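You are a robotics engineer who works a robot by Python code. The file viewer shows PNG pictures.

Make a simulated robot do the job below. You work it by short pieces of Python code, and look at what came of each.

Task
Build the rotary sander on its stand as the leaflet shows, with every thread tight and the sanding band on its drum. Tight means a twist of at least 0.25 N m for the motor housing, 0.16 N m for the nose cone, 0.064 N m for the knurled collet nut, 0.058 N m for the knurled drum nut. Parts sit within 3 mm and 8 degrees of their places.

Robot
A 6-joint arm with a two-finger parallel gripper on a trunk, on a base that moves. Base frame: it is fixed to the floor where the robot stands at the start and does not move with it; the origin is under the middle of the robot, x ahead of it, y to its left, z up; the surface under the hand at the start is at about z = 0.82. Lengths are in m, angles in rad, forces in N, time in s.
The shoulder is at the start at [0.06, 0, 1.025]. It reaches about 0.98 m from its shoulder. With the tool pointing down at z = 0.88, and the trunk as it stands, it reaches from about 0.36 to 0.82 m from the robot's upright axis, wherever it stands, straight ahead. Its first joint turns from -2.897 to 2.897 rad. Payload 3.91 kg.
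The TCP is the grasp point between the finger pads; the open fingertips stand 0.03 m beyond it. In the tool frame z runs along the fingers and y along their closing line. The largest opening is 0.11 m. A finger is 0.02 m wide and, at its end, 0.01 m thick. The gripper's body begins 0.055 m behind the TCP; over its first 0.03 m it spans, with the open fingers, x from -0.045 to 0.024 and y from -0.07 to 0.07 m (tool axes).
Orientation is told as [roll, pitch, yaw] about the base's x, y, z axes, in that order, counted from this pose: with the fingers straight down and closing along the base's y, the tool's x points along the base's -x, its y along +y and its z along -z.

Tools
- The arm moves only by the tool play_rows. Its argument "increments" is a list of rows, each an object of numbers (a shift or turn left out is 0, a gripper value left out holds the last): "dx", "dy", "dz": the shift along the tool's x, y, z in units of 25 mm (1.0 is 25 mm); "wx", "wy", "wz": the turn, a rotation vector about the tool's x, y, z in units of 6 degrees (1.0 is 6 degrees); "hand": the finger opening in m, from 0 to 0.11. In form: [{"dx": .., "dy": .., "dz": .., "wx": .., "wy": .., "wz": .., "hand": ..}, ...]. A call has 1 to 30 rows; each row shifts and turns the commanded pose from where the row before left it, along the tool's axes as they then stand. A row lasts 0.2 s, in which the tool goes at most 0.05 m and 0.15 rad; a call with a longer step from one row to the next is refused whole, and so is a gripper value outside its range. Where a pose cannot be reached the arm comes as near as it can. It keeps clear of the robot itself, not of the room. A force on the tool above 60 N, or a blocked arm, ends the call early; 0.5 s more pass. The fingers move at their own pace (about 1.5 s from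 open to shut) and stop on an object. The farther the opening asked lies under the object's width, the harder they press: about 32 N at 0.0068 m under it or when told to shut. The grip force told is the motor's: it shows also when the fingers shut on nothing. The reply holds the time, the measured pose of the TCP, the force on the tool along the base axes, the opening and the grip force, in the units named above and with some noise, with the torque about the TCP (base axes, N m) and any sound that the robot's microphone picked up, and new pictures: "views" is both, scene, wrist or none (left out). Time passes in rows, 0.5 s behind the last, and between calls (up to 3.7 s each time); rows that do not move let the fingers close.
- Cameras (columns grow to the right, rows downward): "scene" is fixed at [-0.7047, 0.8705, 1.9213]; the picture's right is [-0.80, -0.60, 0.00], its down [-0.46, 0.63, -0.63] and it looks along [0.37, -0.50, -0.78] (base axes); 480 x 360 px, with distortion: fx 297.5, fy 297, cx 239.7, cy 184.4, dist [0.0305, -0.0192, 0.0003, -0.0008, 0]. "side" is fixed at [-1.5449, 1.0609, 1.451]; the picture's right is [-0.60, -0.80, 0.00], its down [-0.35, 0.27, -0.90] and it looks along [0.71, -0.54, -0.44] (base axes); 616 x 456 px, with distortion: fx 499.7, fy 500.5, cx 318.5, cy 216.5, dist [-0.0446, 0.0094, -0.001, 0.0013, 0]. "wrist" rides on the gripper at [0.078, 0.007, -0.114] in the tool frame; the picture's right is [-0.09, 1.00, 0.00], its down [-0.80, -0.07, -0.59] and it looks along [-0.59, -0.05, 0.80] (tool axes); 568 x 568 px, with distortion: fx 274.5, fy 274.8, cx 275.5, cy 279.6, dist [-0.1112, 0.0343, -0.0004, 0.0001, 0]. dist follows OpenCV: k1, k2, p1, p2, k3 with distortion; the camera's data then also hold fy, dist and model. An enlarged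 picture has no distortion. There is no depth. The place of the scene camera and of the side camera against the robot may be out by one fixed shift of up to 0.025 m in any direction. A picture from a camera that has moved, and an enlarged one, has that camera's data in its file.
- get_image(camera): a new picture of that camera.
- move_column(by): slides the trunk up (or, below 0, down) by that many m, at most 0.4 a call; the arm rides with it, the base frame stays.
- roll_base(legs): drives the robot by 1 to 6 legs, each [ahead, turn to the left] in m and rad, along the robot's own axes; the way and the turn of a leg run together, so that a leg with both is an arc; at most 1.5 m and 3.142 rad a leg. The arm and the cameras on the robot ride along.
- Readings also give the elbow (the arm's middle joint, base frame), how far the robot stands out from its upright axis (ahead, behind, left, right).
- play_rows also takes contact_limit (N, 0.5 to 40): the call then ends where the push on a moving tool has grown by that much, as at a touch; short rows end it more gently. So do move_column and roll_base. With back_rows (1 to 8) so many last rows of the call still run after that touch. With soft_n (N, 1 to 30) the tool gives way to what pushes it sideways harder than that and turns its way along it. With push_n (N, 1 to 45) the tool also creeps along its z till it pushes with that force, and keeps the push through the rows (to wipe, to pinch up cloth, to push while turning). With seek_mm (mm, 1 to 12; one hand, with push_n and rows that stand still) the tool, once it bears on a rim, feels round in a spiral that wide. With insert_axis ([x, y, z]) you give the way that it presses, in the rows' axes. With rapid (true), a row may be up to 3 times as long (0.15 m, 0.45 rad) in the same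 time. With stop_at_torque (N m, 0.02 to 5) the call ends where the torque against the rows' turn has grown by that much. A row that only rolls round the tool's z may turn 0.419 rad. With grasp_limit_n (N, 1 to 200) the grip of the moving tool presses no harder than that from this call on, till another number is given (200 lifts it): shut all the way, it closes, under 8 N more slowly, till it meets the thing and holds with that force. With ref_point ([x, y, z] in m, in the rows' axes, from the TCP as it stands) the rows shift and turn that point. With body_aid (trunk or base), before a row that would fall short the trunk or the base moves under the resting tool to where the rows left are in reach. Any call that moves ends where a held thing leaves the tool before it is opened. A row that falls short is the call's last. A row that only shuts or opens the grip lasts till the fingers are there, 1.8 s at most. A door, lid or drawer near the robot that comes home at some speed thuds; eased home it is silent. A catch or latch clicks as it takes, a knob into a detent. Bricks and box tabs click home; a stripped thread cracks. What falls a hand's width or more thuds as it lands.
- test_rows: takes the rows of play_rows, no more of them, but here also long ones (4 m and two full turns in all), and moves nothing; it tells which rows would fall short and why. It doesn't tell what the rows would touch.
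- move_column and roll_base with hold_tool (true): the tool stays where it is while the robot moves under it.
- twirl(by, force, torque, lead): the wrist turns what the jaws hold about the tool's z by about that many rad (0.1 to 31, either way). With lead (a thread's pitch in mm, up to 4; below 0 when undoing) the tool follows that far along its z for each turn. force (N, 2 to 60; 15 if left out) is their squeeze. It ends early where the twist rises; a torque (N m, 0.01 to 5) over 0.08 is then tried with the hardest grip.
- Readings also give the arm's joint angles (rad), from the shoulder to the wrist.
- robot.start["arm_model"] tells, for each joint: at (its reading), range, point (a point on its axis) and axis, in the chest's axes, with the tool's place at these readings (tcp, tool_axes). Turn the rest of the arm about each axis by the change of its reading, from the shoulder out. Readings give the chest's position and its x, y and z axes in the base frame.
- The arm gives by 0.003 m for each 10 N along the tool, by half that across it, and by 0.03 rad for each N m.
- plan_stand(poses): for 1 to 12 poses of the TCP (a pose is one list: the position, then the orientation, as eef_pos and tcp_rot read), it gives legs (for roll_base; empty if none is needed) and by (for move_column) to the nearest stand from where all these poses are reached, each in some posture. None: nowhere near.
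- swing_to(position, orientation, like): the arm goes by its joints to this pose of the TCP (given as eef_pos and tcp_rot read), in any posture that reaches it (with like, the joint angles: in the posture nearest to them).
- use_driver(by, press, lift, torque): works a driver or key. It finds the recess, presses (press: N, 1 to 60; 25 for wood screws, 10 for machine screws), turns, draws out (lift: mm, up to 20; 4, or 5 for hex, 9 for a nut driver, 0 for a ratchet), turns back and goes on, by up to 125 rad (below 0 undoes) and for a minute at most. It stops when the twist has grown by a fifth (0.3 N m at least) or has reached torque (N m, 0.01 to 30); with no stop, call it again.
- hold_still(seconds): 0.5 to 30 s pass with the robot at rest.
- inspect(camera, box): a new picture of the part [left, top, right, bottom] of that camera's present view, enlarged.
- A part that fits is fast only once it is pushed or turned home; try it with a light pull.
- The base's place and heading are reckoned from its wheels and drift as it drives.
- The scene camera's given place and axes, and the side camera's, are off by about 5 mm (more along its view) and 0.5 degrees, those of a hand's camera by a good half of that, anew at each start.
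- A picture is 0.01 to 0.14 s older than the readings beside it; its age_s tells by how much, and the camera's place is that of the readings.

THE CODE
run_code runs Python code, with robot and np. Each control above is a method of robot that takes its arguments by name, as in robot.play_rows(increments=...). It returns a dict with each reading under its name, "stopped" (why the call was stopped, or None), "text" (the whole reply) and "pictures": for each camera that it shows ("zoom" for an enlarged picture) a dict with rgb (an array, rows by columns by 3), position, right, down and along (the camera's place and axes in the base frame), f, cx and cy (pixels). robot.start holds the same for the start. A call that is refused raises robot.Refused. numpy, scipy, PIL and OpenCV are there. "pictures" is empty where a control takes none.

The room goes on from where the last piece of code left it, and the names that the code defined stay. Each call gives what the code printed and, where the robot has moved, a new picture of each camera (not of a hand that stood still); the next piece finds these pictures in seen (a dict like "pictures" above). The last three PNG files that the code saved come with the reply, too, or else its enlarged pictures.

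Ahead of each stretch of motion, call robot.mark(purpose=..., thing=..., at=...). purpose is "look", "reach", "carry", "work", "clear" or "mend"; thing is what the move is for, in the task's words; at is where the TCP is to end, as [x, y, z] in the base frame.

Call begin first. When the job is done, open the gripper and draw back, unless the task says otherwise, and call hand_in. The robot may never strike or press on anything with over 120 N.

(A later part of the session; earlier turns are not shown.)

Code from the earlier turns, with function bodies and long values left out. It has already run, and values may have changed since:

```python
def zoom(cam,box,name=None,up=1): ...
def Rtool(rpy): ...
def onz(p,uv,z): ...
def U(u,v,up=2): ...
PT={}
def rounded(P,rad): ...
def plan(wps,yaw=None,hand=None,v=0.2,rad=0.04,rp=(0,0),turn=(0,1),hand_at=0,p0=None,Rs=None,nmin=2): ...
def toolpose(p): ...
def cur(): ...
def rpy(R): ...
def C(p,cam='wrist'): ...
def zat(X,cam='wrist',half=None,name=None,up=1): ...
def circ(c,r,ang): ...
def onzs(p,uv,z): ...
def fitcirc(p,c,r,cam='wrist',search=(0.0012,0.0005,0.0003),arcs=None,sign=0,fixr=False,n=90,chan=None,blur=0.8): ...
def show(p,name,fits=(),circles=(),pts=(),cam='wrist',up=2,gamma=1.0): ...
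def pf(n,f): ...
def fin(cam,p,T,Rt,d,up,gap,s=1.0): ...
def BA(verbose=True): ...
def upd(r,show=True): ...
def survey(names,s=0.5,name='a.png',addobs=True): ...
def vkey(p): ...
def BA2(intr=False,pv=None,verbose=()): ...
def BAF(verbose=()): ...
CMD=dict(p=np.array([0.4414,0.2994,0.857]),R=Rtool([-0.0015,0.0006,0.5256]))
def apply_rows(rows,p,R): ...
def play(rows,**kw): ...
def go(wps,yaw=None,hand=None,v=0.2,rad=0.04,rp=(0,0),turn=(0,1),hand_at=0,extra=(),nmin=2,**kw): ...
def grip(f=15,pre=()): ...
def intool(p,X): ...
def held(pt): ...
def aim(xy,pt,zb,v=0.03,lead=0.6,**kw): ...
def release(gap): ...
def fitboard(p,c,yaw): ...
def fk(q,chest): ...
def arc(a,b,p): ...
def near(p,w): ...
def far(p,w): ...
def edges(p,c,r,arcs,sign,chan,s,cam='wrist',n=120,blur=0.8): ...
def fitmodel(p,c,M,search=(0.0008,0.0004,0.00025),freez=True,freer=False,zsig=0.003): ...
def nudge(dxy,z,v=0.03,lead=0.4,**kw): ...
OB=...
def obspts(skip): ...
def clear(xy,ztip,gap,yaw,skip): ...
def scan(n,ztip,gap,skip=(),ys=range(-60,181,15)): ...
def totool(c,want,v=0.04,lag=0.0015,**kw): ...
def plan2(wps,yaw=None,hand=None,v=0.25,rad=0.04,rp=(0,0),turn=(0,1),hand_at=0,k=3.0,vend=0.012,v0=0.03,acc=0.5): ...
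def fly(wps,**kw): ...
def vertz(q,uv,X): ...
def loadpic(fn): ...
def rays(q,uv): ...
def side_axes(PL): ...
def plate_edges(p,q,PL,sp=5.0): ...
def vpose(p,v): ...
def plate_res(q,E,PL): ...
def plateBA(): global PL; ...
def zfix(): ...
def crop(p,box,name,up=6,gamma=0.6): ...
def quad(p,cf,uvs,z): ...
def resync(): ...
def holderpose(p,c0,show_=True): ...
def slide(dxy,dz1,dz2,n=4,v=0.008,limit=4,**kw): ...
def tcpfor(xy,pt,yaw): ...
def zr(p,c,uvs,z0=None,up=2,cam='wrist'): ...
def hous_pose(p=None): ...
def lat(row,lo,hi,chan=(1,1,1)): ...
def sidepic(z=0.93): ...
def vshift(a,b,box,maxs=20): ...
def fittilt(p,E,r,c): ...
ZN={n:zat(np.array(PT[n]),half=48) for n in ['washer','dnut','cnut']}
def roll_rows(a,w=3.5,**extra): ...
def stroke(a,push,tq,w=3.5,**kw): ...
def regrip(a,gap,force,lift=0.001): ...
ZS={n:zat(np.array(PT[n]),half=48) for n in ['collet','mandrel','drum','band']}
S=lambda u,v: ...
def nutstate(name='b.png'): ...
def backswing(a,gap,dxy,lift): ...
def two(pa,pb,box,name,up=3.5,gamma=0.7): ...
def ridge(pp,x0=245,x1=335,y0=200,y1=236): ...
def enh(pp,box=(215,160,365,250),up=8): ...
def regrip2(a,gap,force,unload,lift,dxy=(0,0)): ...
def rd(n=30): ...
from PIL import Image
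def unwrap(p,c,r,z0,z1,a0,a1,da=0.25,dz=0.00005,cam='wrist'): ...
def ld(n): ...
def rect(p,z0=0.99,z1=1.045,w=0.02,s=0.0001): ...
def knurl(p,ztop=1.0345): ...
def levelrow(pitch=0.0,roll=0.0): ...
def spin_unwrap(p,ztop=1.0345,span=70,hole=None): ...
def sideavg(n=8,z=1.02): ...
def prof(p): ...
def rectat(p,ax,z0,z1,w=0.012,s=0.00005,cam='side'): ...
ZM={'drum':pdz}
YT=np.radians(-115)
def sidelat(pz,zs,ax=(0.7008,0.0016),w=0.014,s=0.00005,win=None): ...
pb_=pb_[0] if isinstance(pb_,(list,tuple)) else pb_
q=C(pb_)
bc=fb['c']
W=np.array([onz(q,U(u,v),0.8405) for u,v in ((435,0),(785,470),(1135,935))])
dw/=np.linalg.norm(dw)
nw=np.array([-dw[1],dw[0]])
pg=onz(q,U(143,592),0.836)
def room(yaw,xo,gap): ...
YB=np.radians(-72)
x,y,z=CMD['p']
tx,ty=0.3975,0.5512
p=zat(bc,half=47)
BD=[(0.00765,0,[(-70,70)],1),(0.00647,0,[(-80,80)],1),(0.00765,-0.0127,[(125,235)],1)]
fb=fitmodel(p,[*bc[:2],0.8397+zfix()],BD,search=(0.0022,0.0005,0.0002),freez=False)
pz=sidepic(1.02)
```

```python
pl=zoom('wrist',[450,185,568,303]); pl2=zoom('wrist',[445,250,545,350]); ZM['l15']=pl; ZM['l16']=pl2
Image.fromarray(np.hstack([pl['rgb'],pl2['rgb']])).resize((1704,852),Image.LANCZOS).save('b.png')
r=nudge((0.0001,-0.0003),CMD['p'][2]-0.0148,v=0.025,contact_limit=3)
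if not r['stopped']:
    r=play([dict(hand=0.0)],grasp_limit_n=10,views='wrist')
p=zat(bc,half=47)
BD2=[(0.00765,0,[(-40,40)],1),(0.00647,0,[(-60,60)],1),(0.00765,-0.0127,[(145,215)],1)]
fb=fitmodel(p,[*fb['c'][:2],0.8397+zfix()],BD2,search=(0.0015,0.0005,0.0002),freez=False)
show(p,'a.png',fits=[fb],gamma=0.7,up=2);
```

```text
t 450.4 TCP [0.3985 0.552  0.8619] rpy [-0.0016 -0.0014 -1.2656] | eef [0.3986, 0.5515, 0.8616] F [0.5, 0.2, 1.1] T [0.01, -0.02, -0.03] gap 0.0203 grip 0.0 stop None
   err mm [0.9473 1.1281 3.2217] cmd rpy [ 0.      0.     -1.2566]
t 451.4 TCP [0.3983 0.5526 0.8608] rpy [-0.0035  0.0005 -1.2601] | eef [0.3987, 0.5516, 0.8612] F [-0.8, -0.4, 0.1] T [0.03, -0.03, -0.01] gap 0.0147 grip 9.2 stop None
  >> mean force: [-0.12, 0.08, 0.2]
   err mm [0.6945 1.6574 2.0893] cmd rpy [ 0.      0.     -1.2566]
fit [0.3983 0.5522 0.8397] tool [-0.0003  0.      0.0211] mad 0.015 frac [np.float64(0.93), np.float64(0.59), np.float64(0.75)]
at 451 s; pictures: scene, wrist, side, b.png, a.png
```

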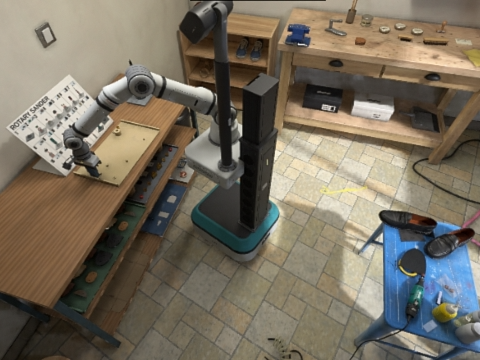

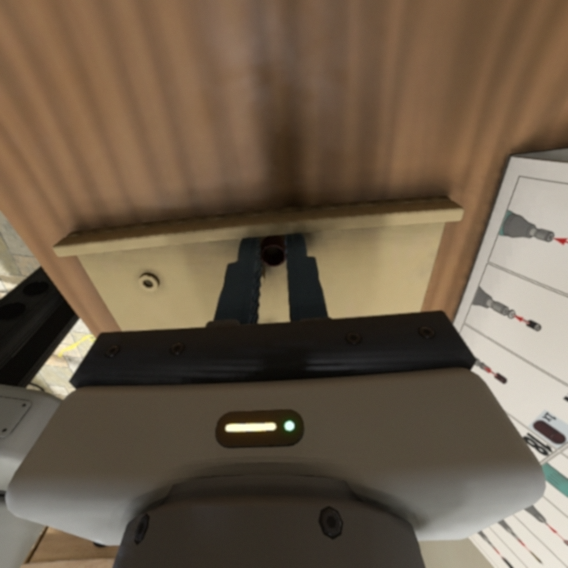

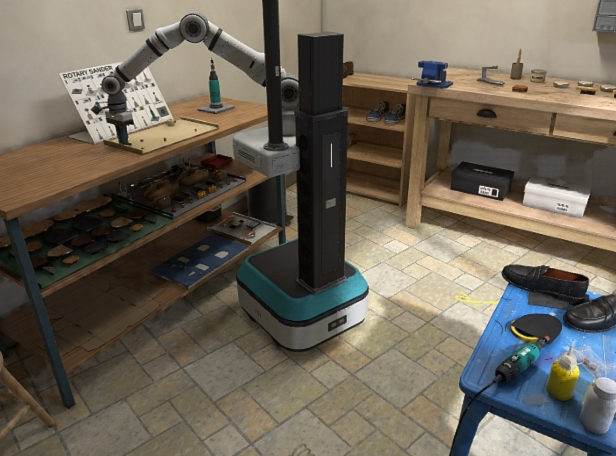

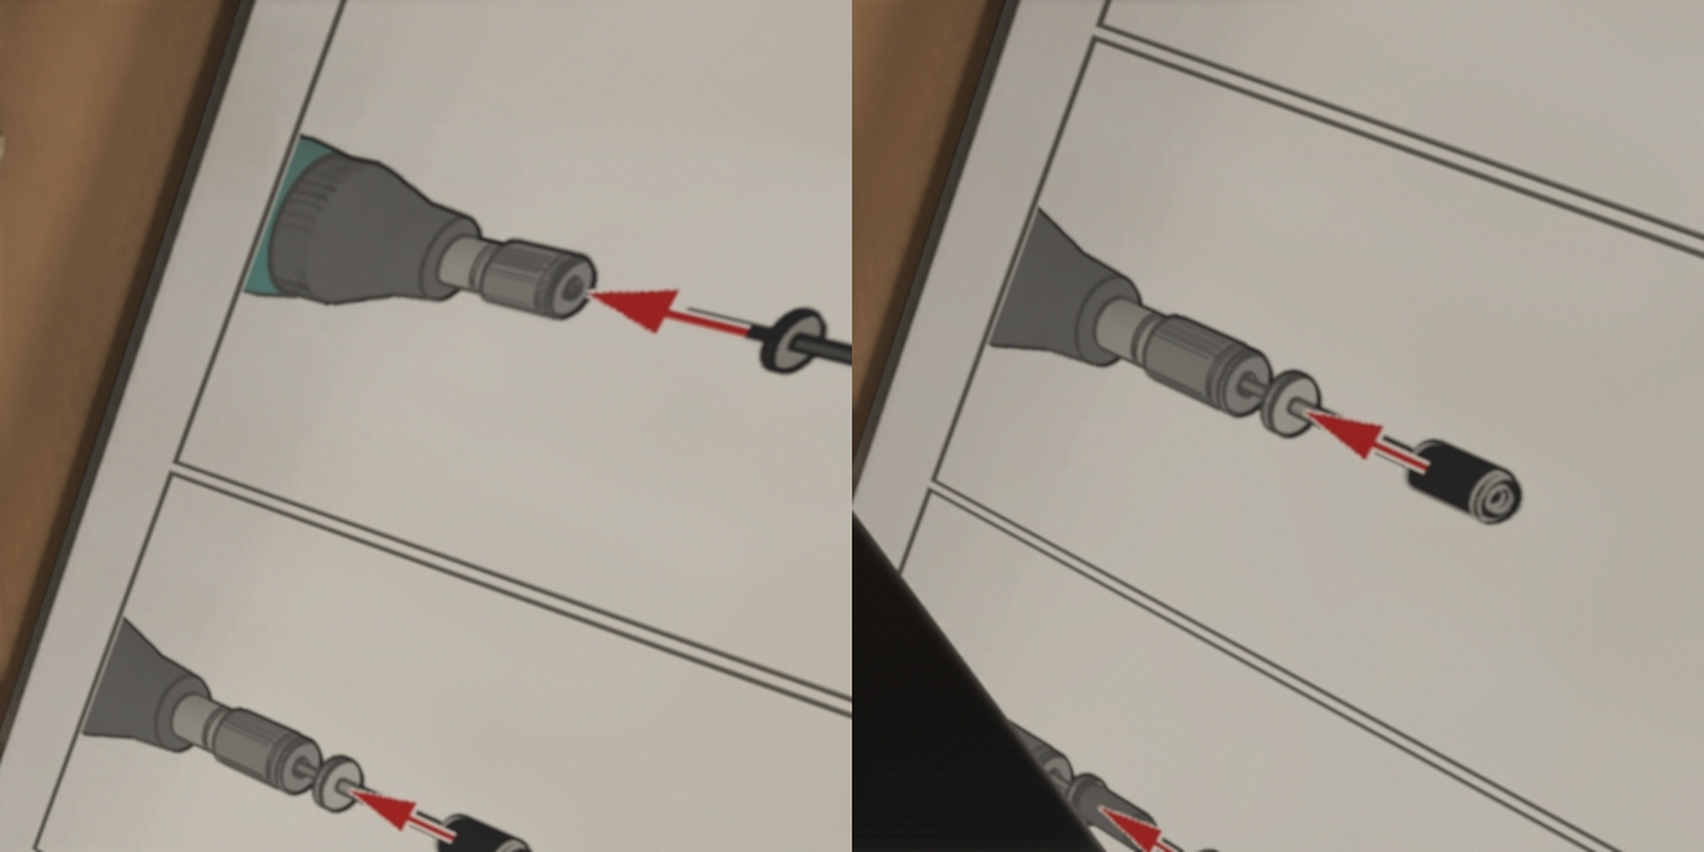

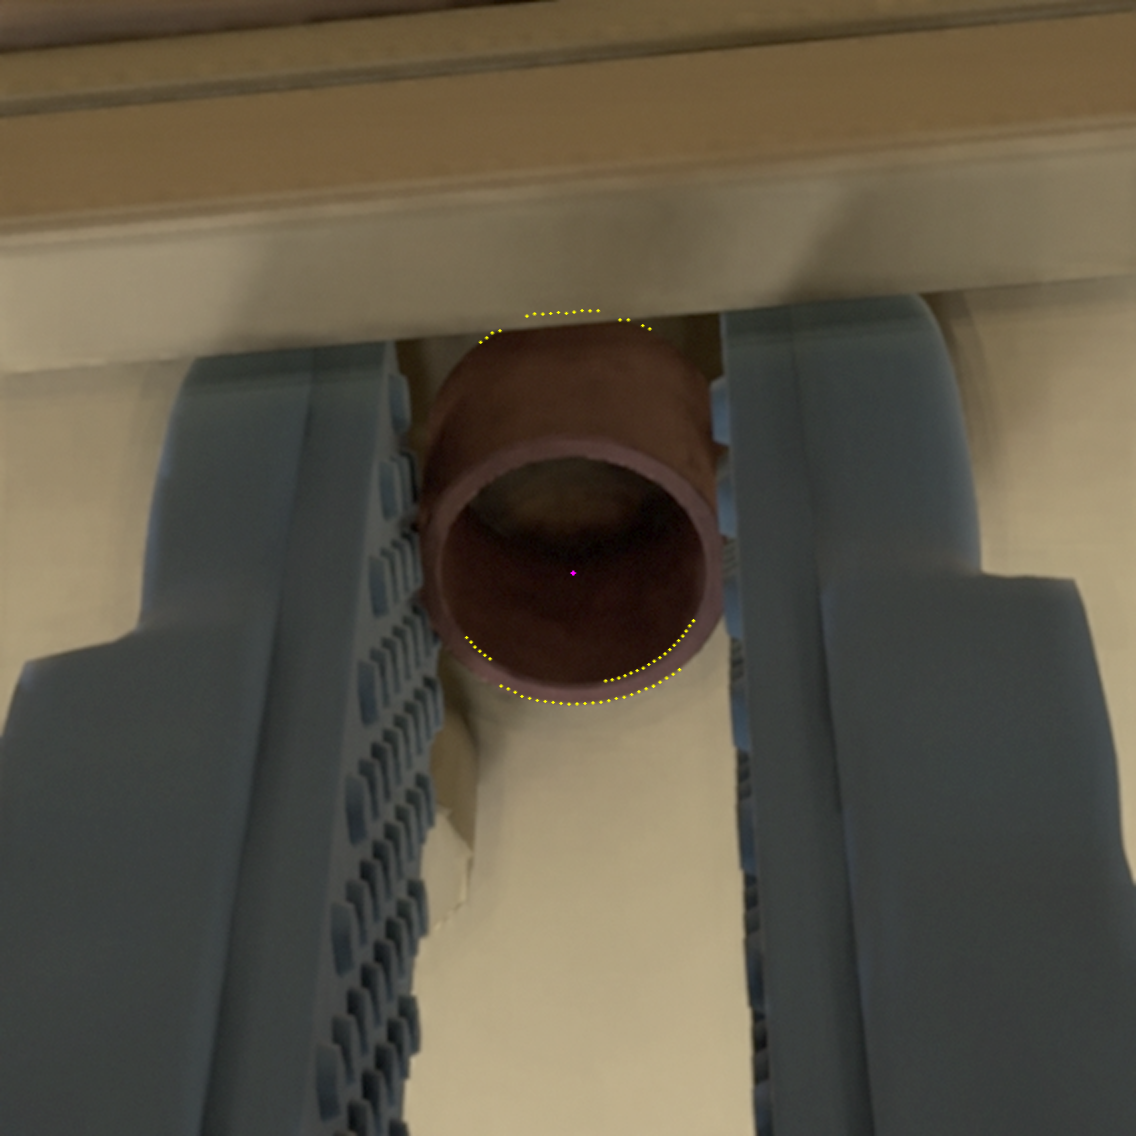

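```python
robot.mark(purpose='carry',thing='sanding band',at=[0.7008,0.0016,1.078])
OB.pop('band',None); PBD=intool(p,fb['c'])
x,y,z=CMD['p']
r=fly([[x,y,0.95],[0.54,0.24,1.12],[0.682,0.022,1.145],[0.7000,0.0016,1.133],[0.7000,0.0016,1.0958]],yaw=YT,turn=(0.12,0.8),rad=0.03)
p=zat(np.array([0.7008,0.0016,1.06]),half=47,name='a.png',up=2)
pz=sidepic(1.02); Image.fromarray(rectat(pz,[0.7008,0.0016],1.03,1.08,w=0.02)).save('b.png')
```

```text
21 rows
t 456.1 TCP [0.6996 0.0019 1.0976] rpy [-0.002  -0.0022 -2.0109] | eef [0.6978, -0.0006, 1.0999] F [-0.5, -0.4, -0.2] T [0.02, -0.02, -0.03] gap 0.0147 grip 8.9 stop None
   err mm [-0.369   0.3381  1.784 ] cmd rpy [ 0.      0.     -2.0071]
at 456 s; pictures: scene, wrist, side, a.png, b.png
```

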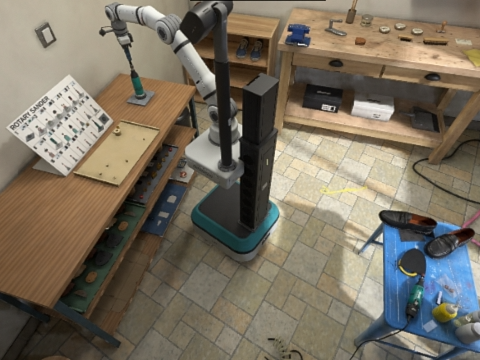

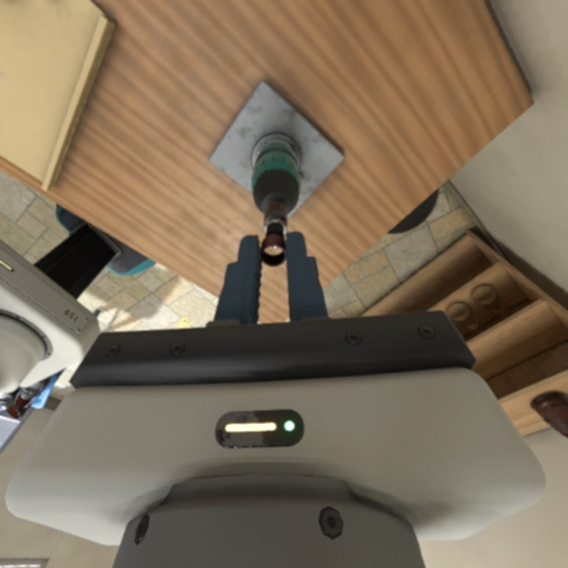

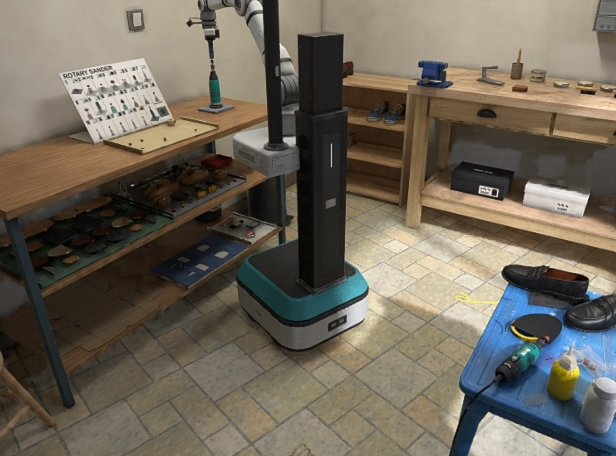

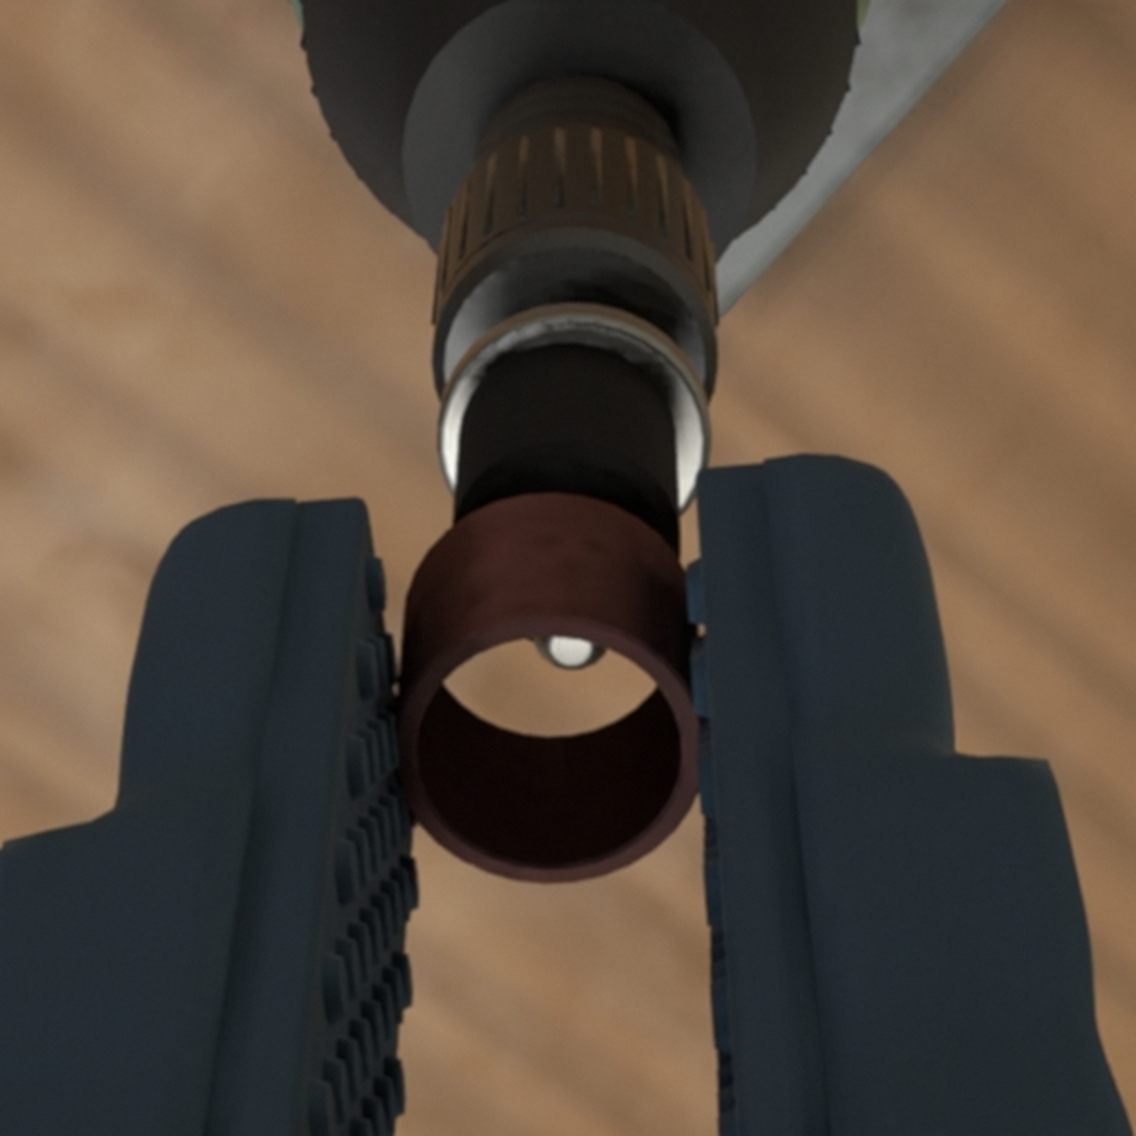

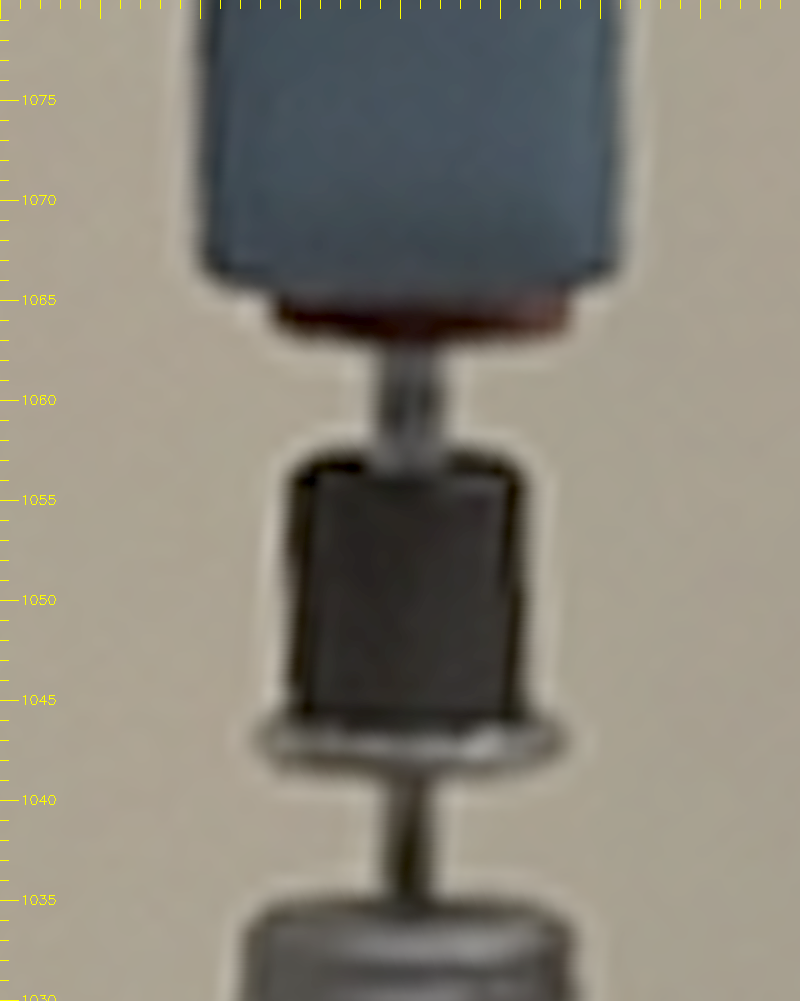

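```python
q=C(p)
fb=fitmodel(p,held(PBD),[(0.00765,0,[(-50,50)],1),(0.00647,-0.0127,[(-45,45)],-1)],search=(0.0008,0.0004,0.0002),freez=False)
# drum's middle across the view, from its two sides
X=0.5*(onz(q,U(456,490),1.0485+zfix())+onz(q,U(678,490),1.0485+zfix())); print('drum across',intool(p,X),'band',intool(p,fb['c']))
print('tip',intool(p,onz(q,U(571,648),1.0672+zfix())))
sidelat(pz,[(1.0638,1.0648,0.008),(1.059,1.062,0.002),(1.047,1.055,0.0061)],w=0.012)
show(p,'a.png',fits=[fb],up=2,gamma=0.7);
```

```text
fit [0.6995 0.0016 1.0765] tool [-0.0003  0.      0.0211] mad 0.009 frac [np.float64(1.0), np.float64(0.0)] 
drum across [-0.001   0.0008  0.05  ] band [-0.0003  0.      0.0211]
tip [-0.0004  0.0011  0.0313]
side lateral (centre, width) mm [(np.float64(1.02), np.float64(15.11)), (np.float64(0.48), np.float64(3.63)), (np.float64(0.3), np.float64(12.2))] n [-0.4311 -0.9023]
at 456 s; pictures: a.png
```

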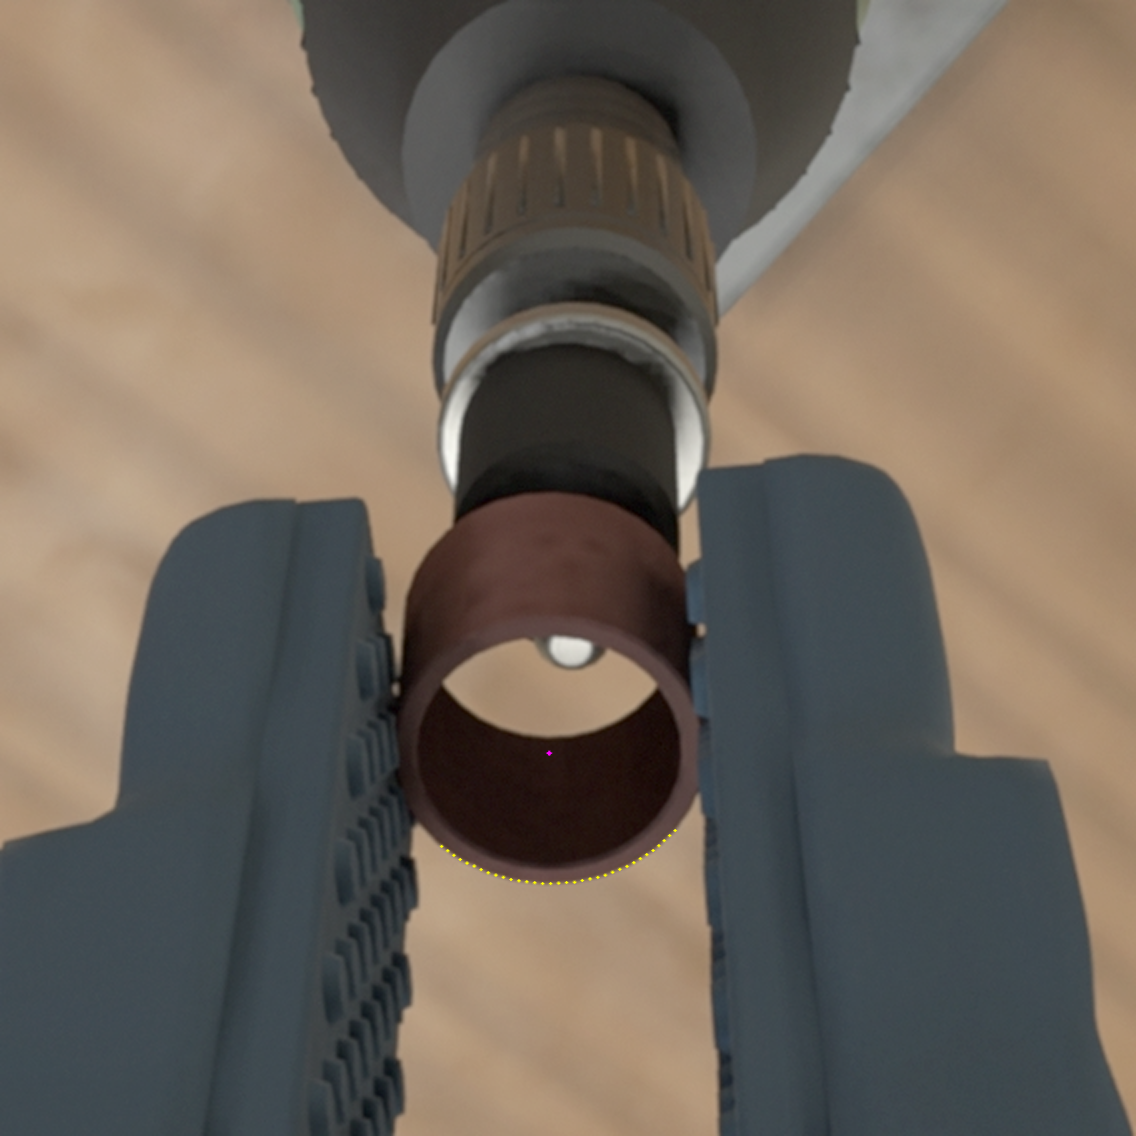

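```python
resync()
r=nudge((0.0008,0.0002),CMD['p'][2]-0.022,v=0.02,lead=0.12,contact_limit=2.5,views='wrist')
p=zat(np.array([0.7008,0.0016,1.055]),half=47,name='a.png',up=2)
pz=sidepic(1.02); Image.fromarray(rectat(pz,[0.7008,0.0016],1.025,1.075,w=0.02)).save('b.png')
```

```text
t 458.3 TCP [0.701  0.001  1.0784] rpy [-0.0026  0.0001 -2.0103] | eef [0.6993, 0.0004, 1.0778] F [0.1, 0.4, 1.7] T [0.03, -0.03, -0.01] gap 0.0147 grip 8.9 stop stopped in row 8: the force on the tool changed by as much as was asked; the commanded pose now lies on the row's line, as far along as the tool got
  >> stopped in row 8: the force on the tool changed by as much as was asked; the commanded pose now lies on the row's line, as far along as the tool got
   err mm [ 0.2194 -0.8257  0.    ] cmd rpy [ 0.      0.     -2.0071]
at 458 s; pictures: scene, wrist, side, a.png, b.png
```

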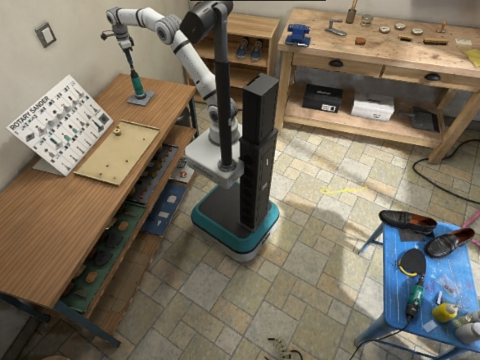

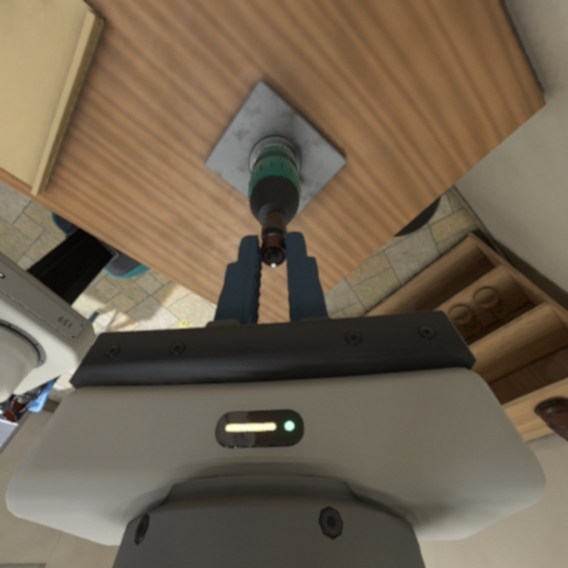

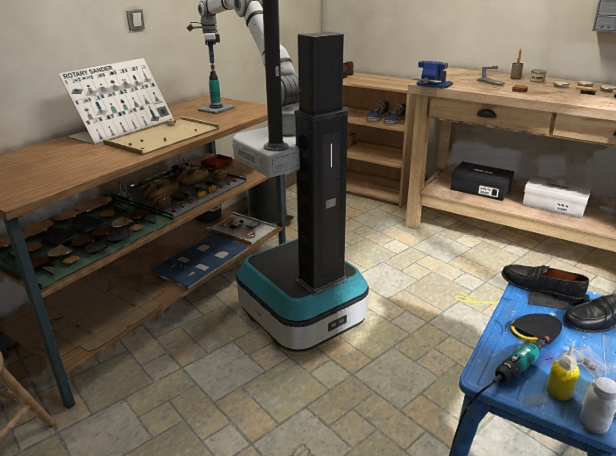

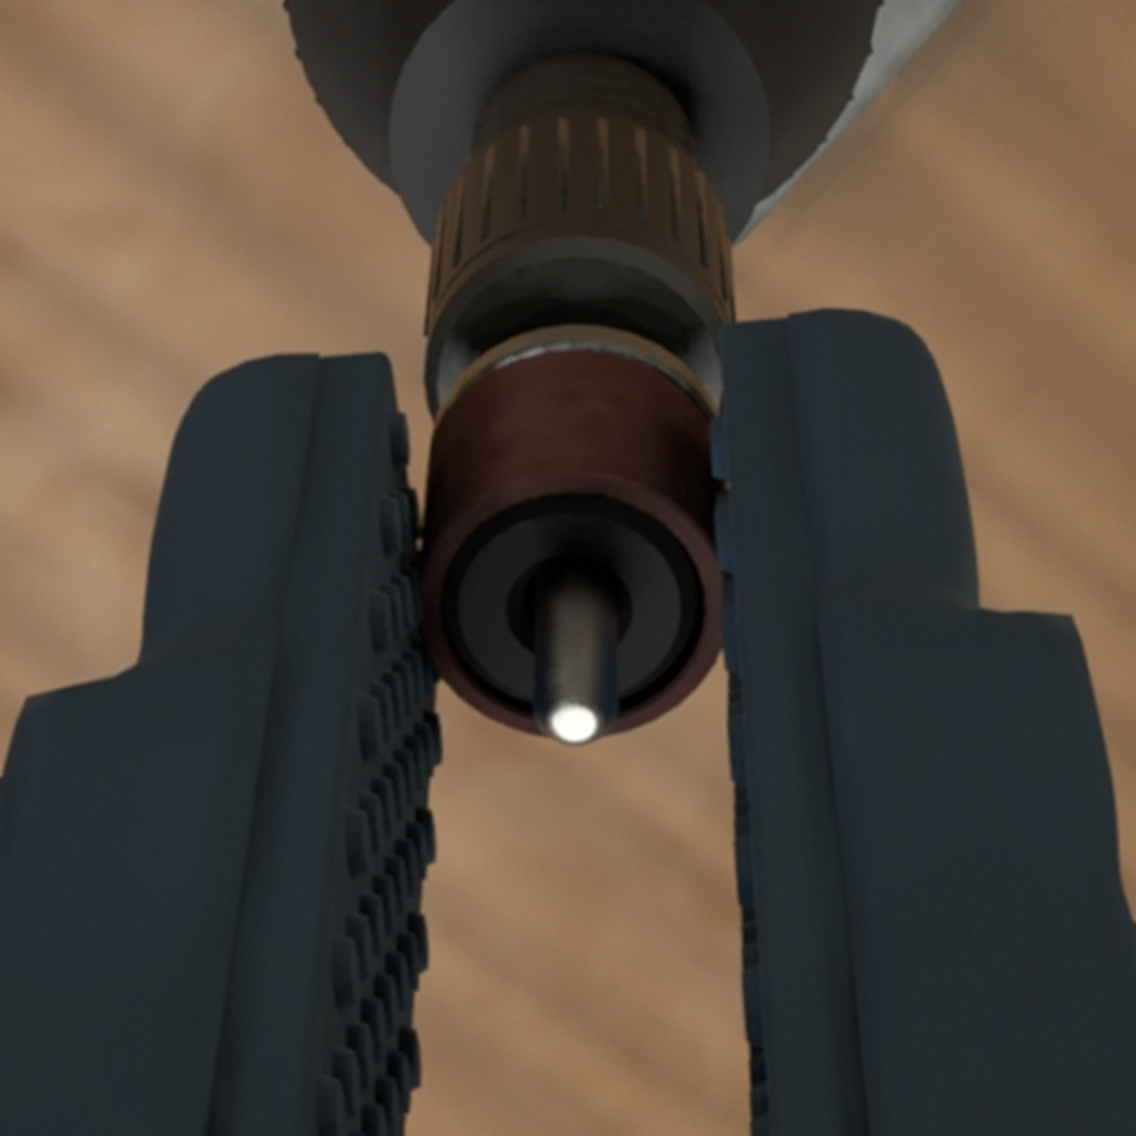

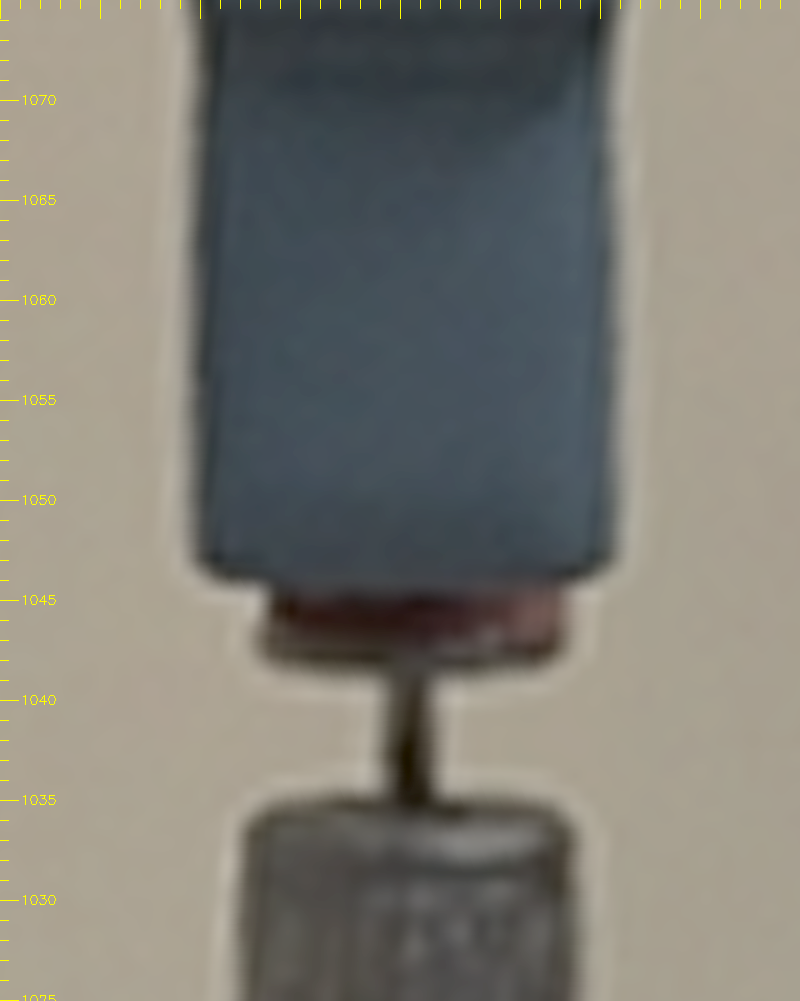

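```python
scan('washer',0.827,0.019,ys=range(-50,71,10))
scan('dnut',0.829,0.02,skip=('washer',),ys=range(-60,201,15))
pw=ZN['washer']; pw=pw[0] if isinstance(pw,(list,tuple)) else pw
fw=fitmodel(pw,PT['washer']+[0,0,0.0005],[(0.006,0,[(-70,70)],0),(0.0024,0,[(110,250)],0)],search=(0.0008,0.0004,0.0002),freez=False,freer=True)
show(pw,'a.png',fits=[fw],up=2);
pz=zat(np.array([0.575,0.29,0.83]),'scene',half=40,name='b.png',up=2)
```

```text
washer -50:0armhol -40:0armhol -30:0armhol -20:2armhol -10:4armhol 0:6armhol 10:7armhol 20:5armhol 30:4armhol 40:1armhol 50:0armhol 60:0armhol 70:0armhol
dnut -60:20armhol -45:24armhol -30:23armhol -15:20armhol 0:14armhol 15:9armhol 30:8armhol 45:10armhol 60:10armhol 75:8armhol 90:10armhol 105:14armhol 120:20armhol 135:24armhol 150:23armhol 165:20armhol 180:14armhol 195:9armhol
fit [0.5802 0.3038 0.8282] tool [-0.0295 -0.1998  0.078 ] mad 0.021 frac [np.float64(1.0), np.float64(0.98)] ('d', array([12.999 ,  5.4354]))
at 458 s; pictures: a.png, b.png
```

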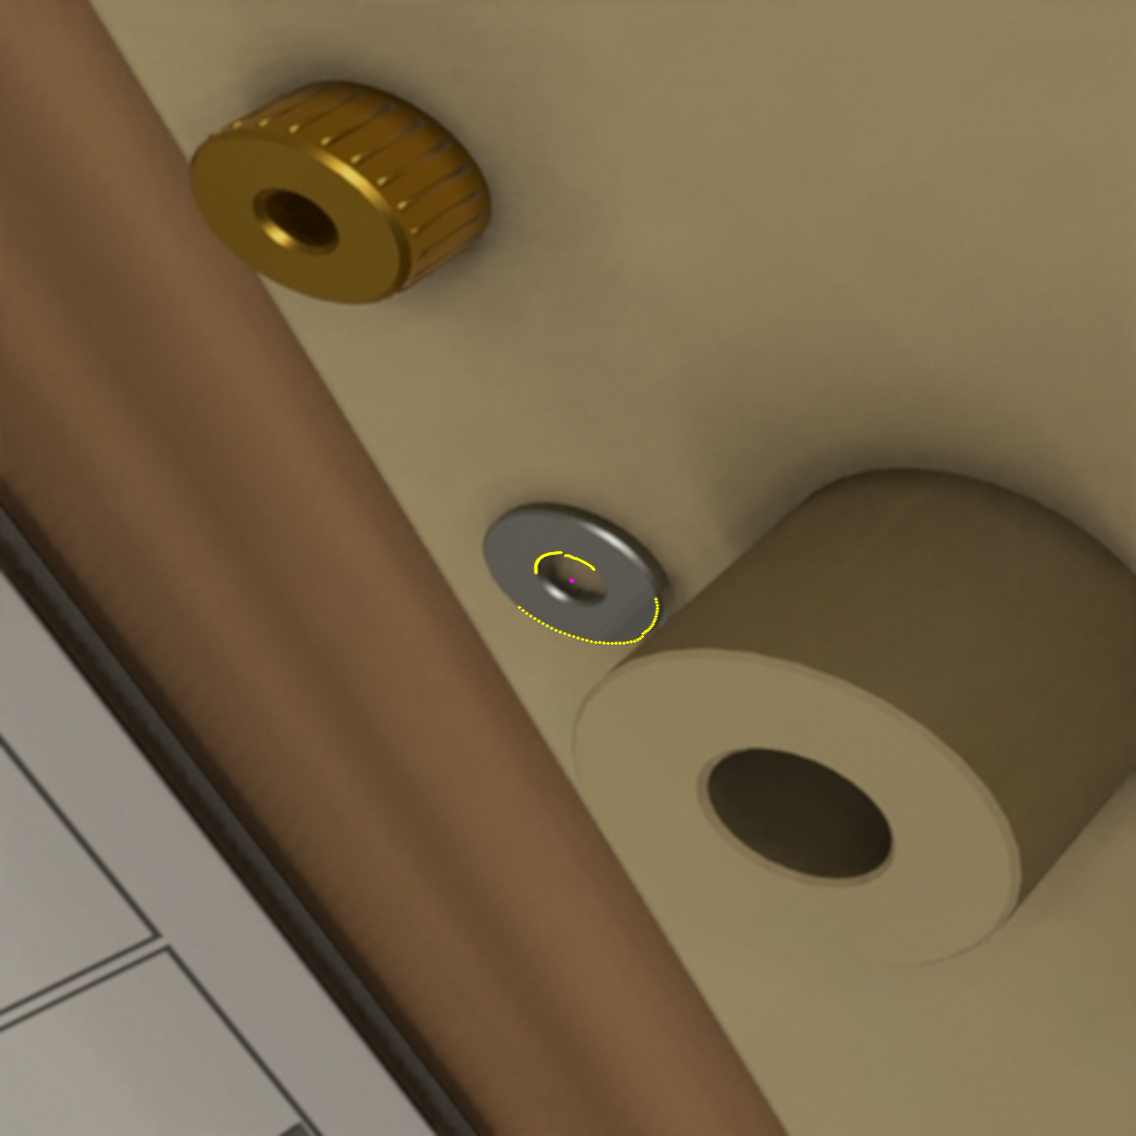

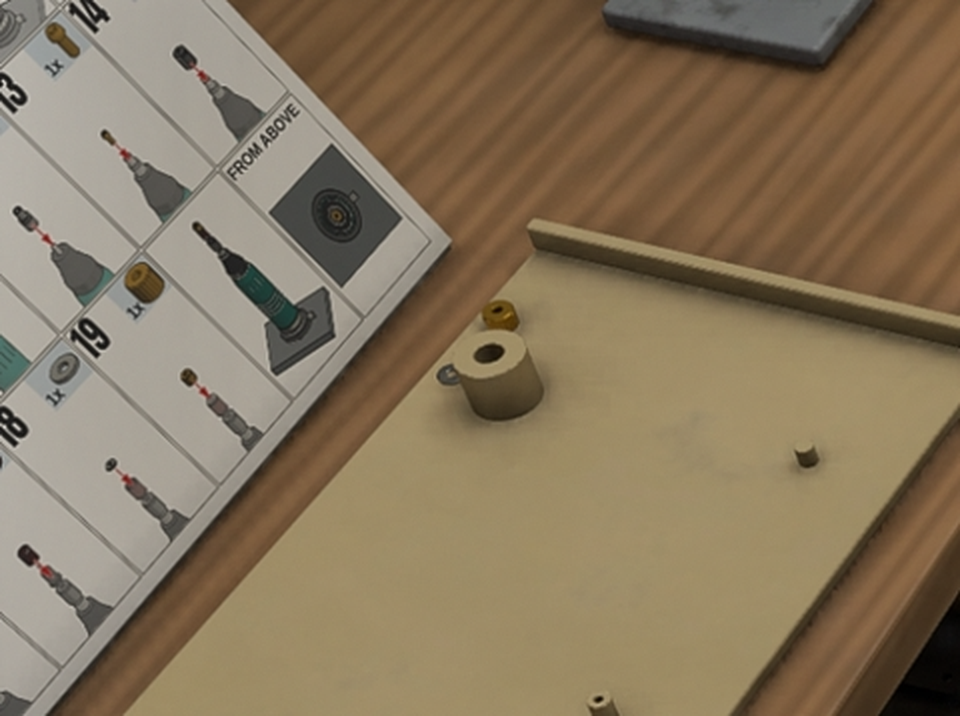

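```python
robot.mark(purpose='clear',thing='sanding band',at=[0.7008,0.0016,1.115])
r=play([dict(hand=0.0215)])
robot.mark(purpose='reach',thing='washer',at=[0.5802,0.3036,0.857])
YW=np.radians(10)
x,y,z=CMD['p']; tx,ty=0.5800,0.3028
r=fly([[x,y,1.128],[0.61,0.14,1.09],[tx-0.002,ty-0.018,0.94],[tx,ty,0.912],[tx,ty,0.865]],yaw=YW,turn=(0.1,0.82),rad=0.03,hand=0.02,hand_at=0.5)
p=zat(np.array([0.5802,0.3036,0.829]),half=47,name='a.png',up=2)
pz=sidepic(1.02); Image.fromarray(rectat(pz,[0.7008,0.0016],1.02,1.07,w=0.02)).save('b.png')
sidelat(pz,[(1.060,1.065,0.002),(1.047,1.053,0.0076),(1.020,1.028,0.0085),(1.006,1.011,0.007),(0.997,1.001,0.0122)],w=0.017)
ZM['dnut']=zat(PT['dnut'],half=47,name='c.png',up=2)
```

```text
t 458.8 TCP [0.7013 0.001  1.078 ] rpy [-0.0029 -0.0003 -2.0104] | eef [0.6996, 0.0004, 1.0773] F [-0.3, -0.1, -0.6] T [0.03, 0.0, 0.01] gap 0.0218 grip 0.1 stop None
  >> mean force: [0.18, 0.07, 0.53]
   err mm [ 0.4667 -0.8413 -0.3724] cmd rpy [ 0.      0.     -2.0071]
23 rows
t 464.8 TCP [0.5803 0.3027 0.8675] rpy [0.0023 0.0038 0.1692] | eef [0.579, 0.3013, 0.8659] F [0.2, 0.0, -0.3] T [0.0, 0.0, 0.02] gap 0.0212 grip 0.1 stop None
   err mm [ 0.2715 -0.0624  2.4879] cmd rpy [0.     0.     0.1745]
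side lateral (centre, width) mm [(np.float64(0.49), np.float64(3.39)), (np.float64(0.98), np.float64(15.38)), (np.float64(0.59), np.float64(17.21)), (np.float64(0.61), np.float64(13.9)), (np.float64(-0.11), np.float64(24.85))] n [-0.4311 -0.9023]
at 465 s; pictures: scene, wrist, side, a.png, b.png, c.png
```

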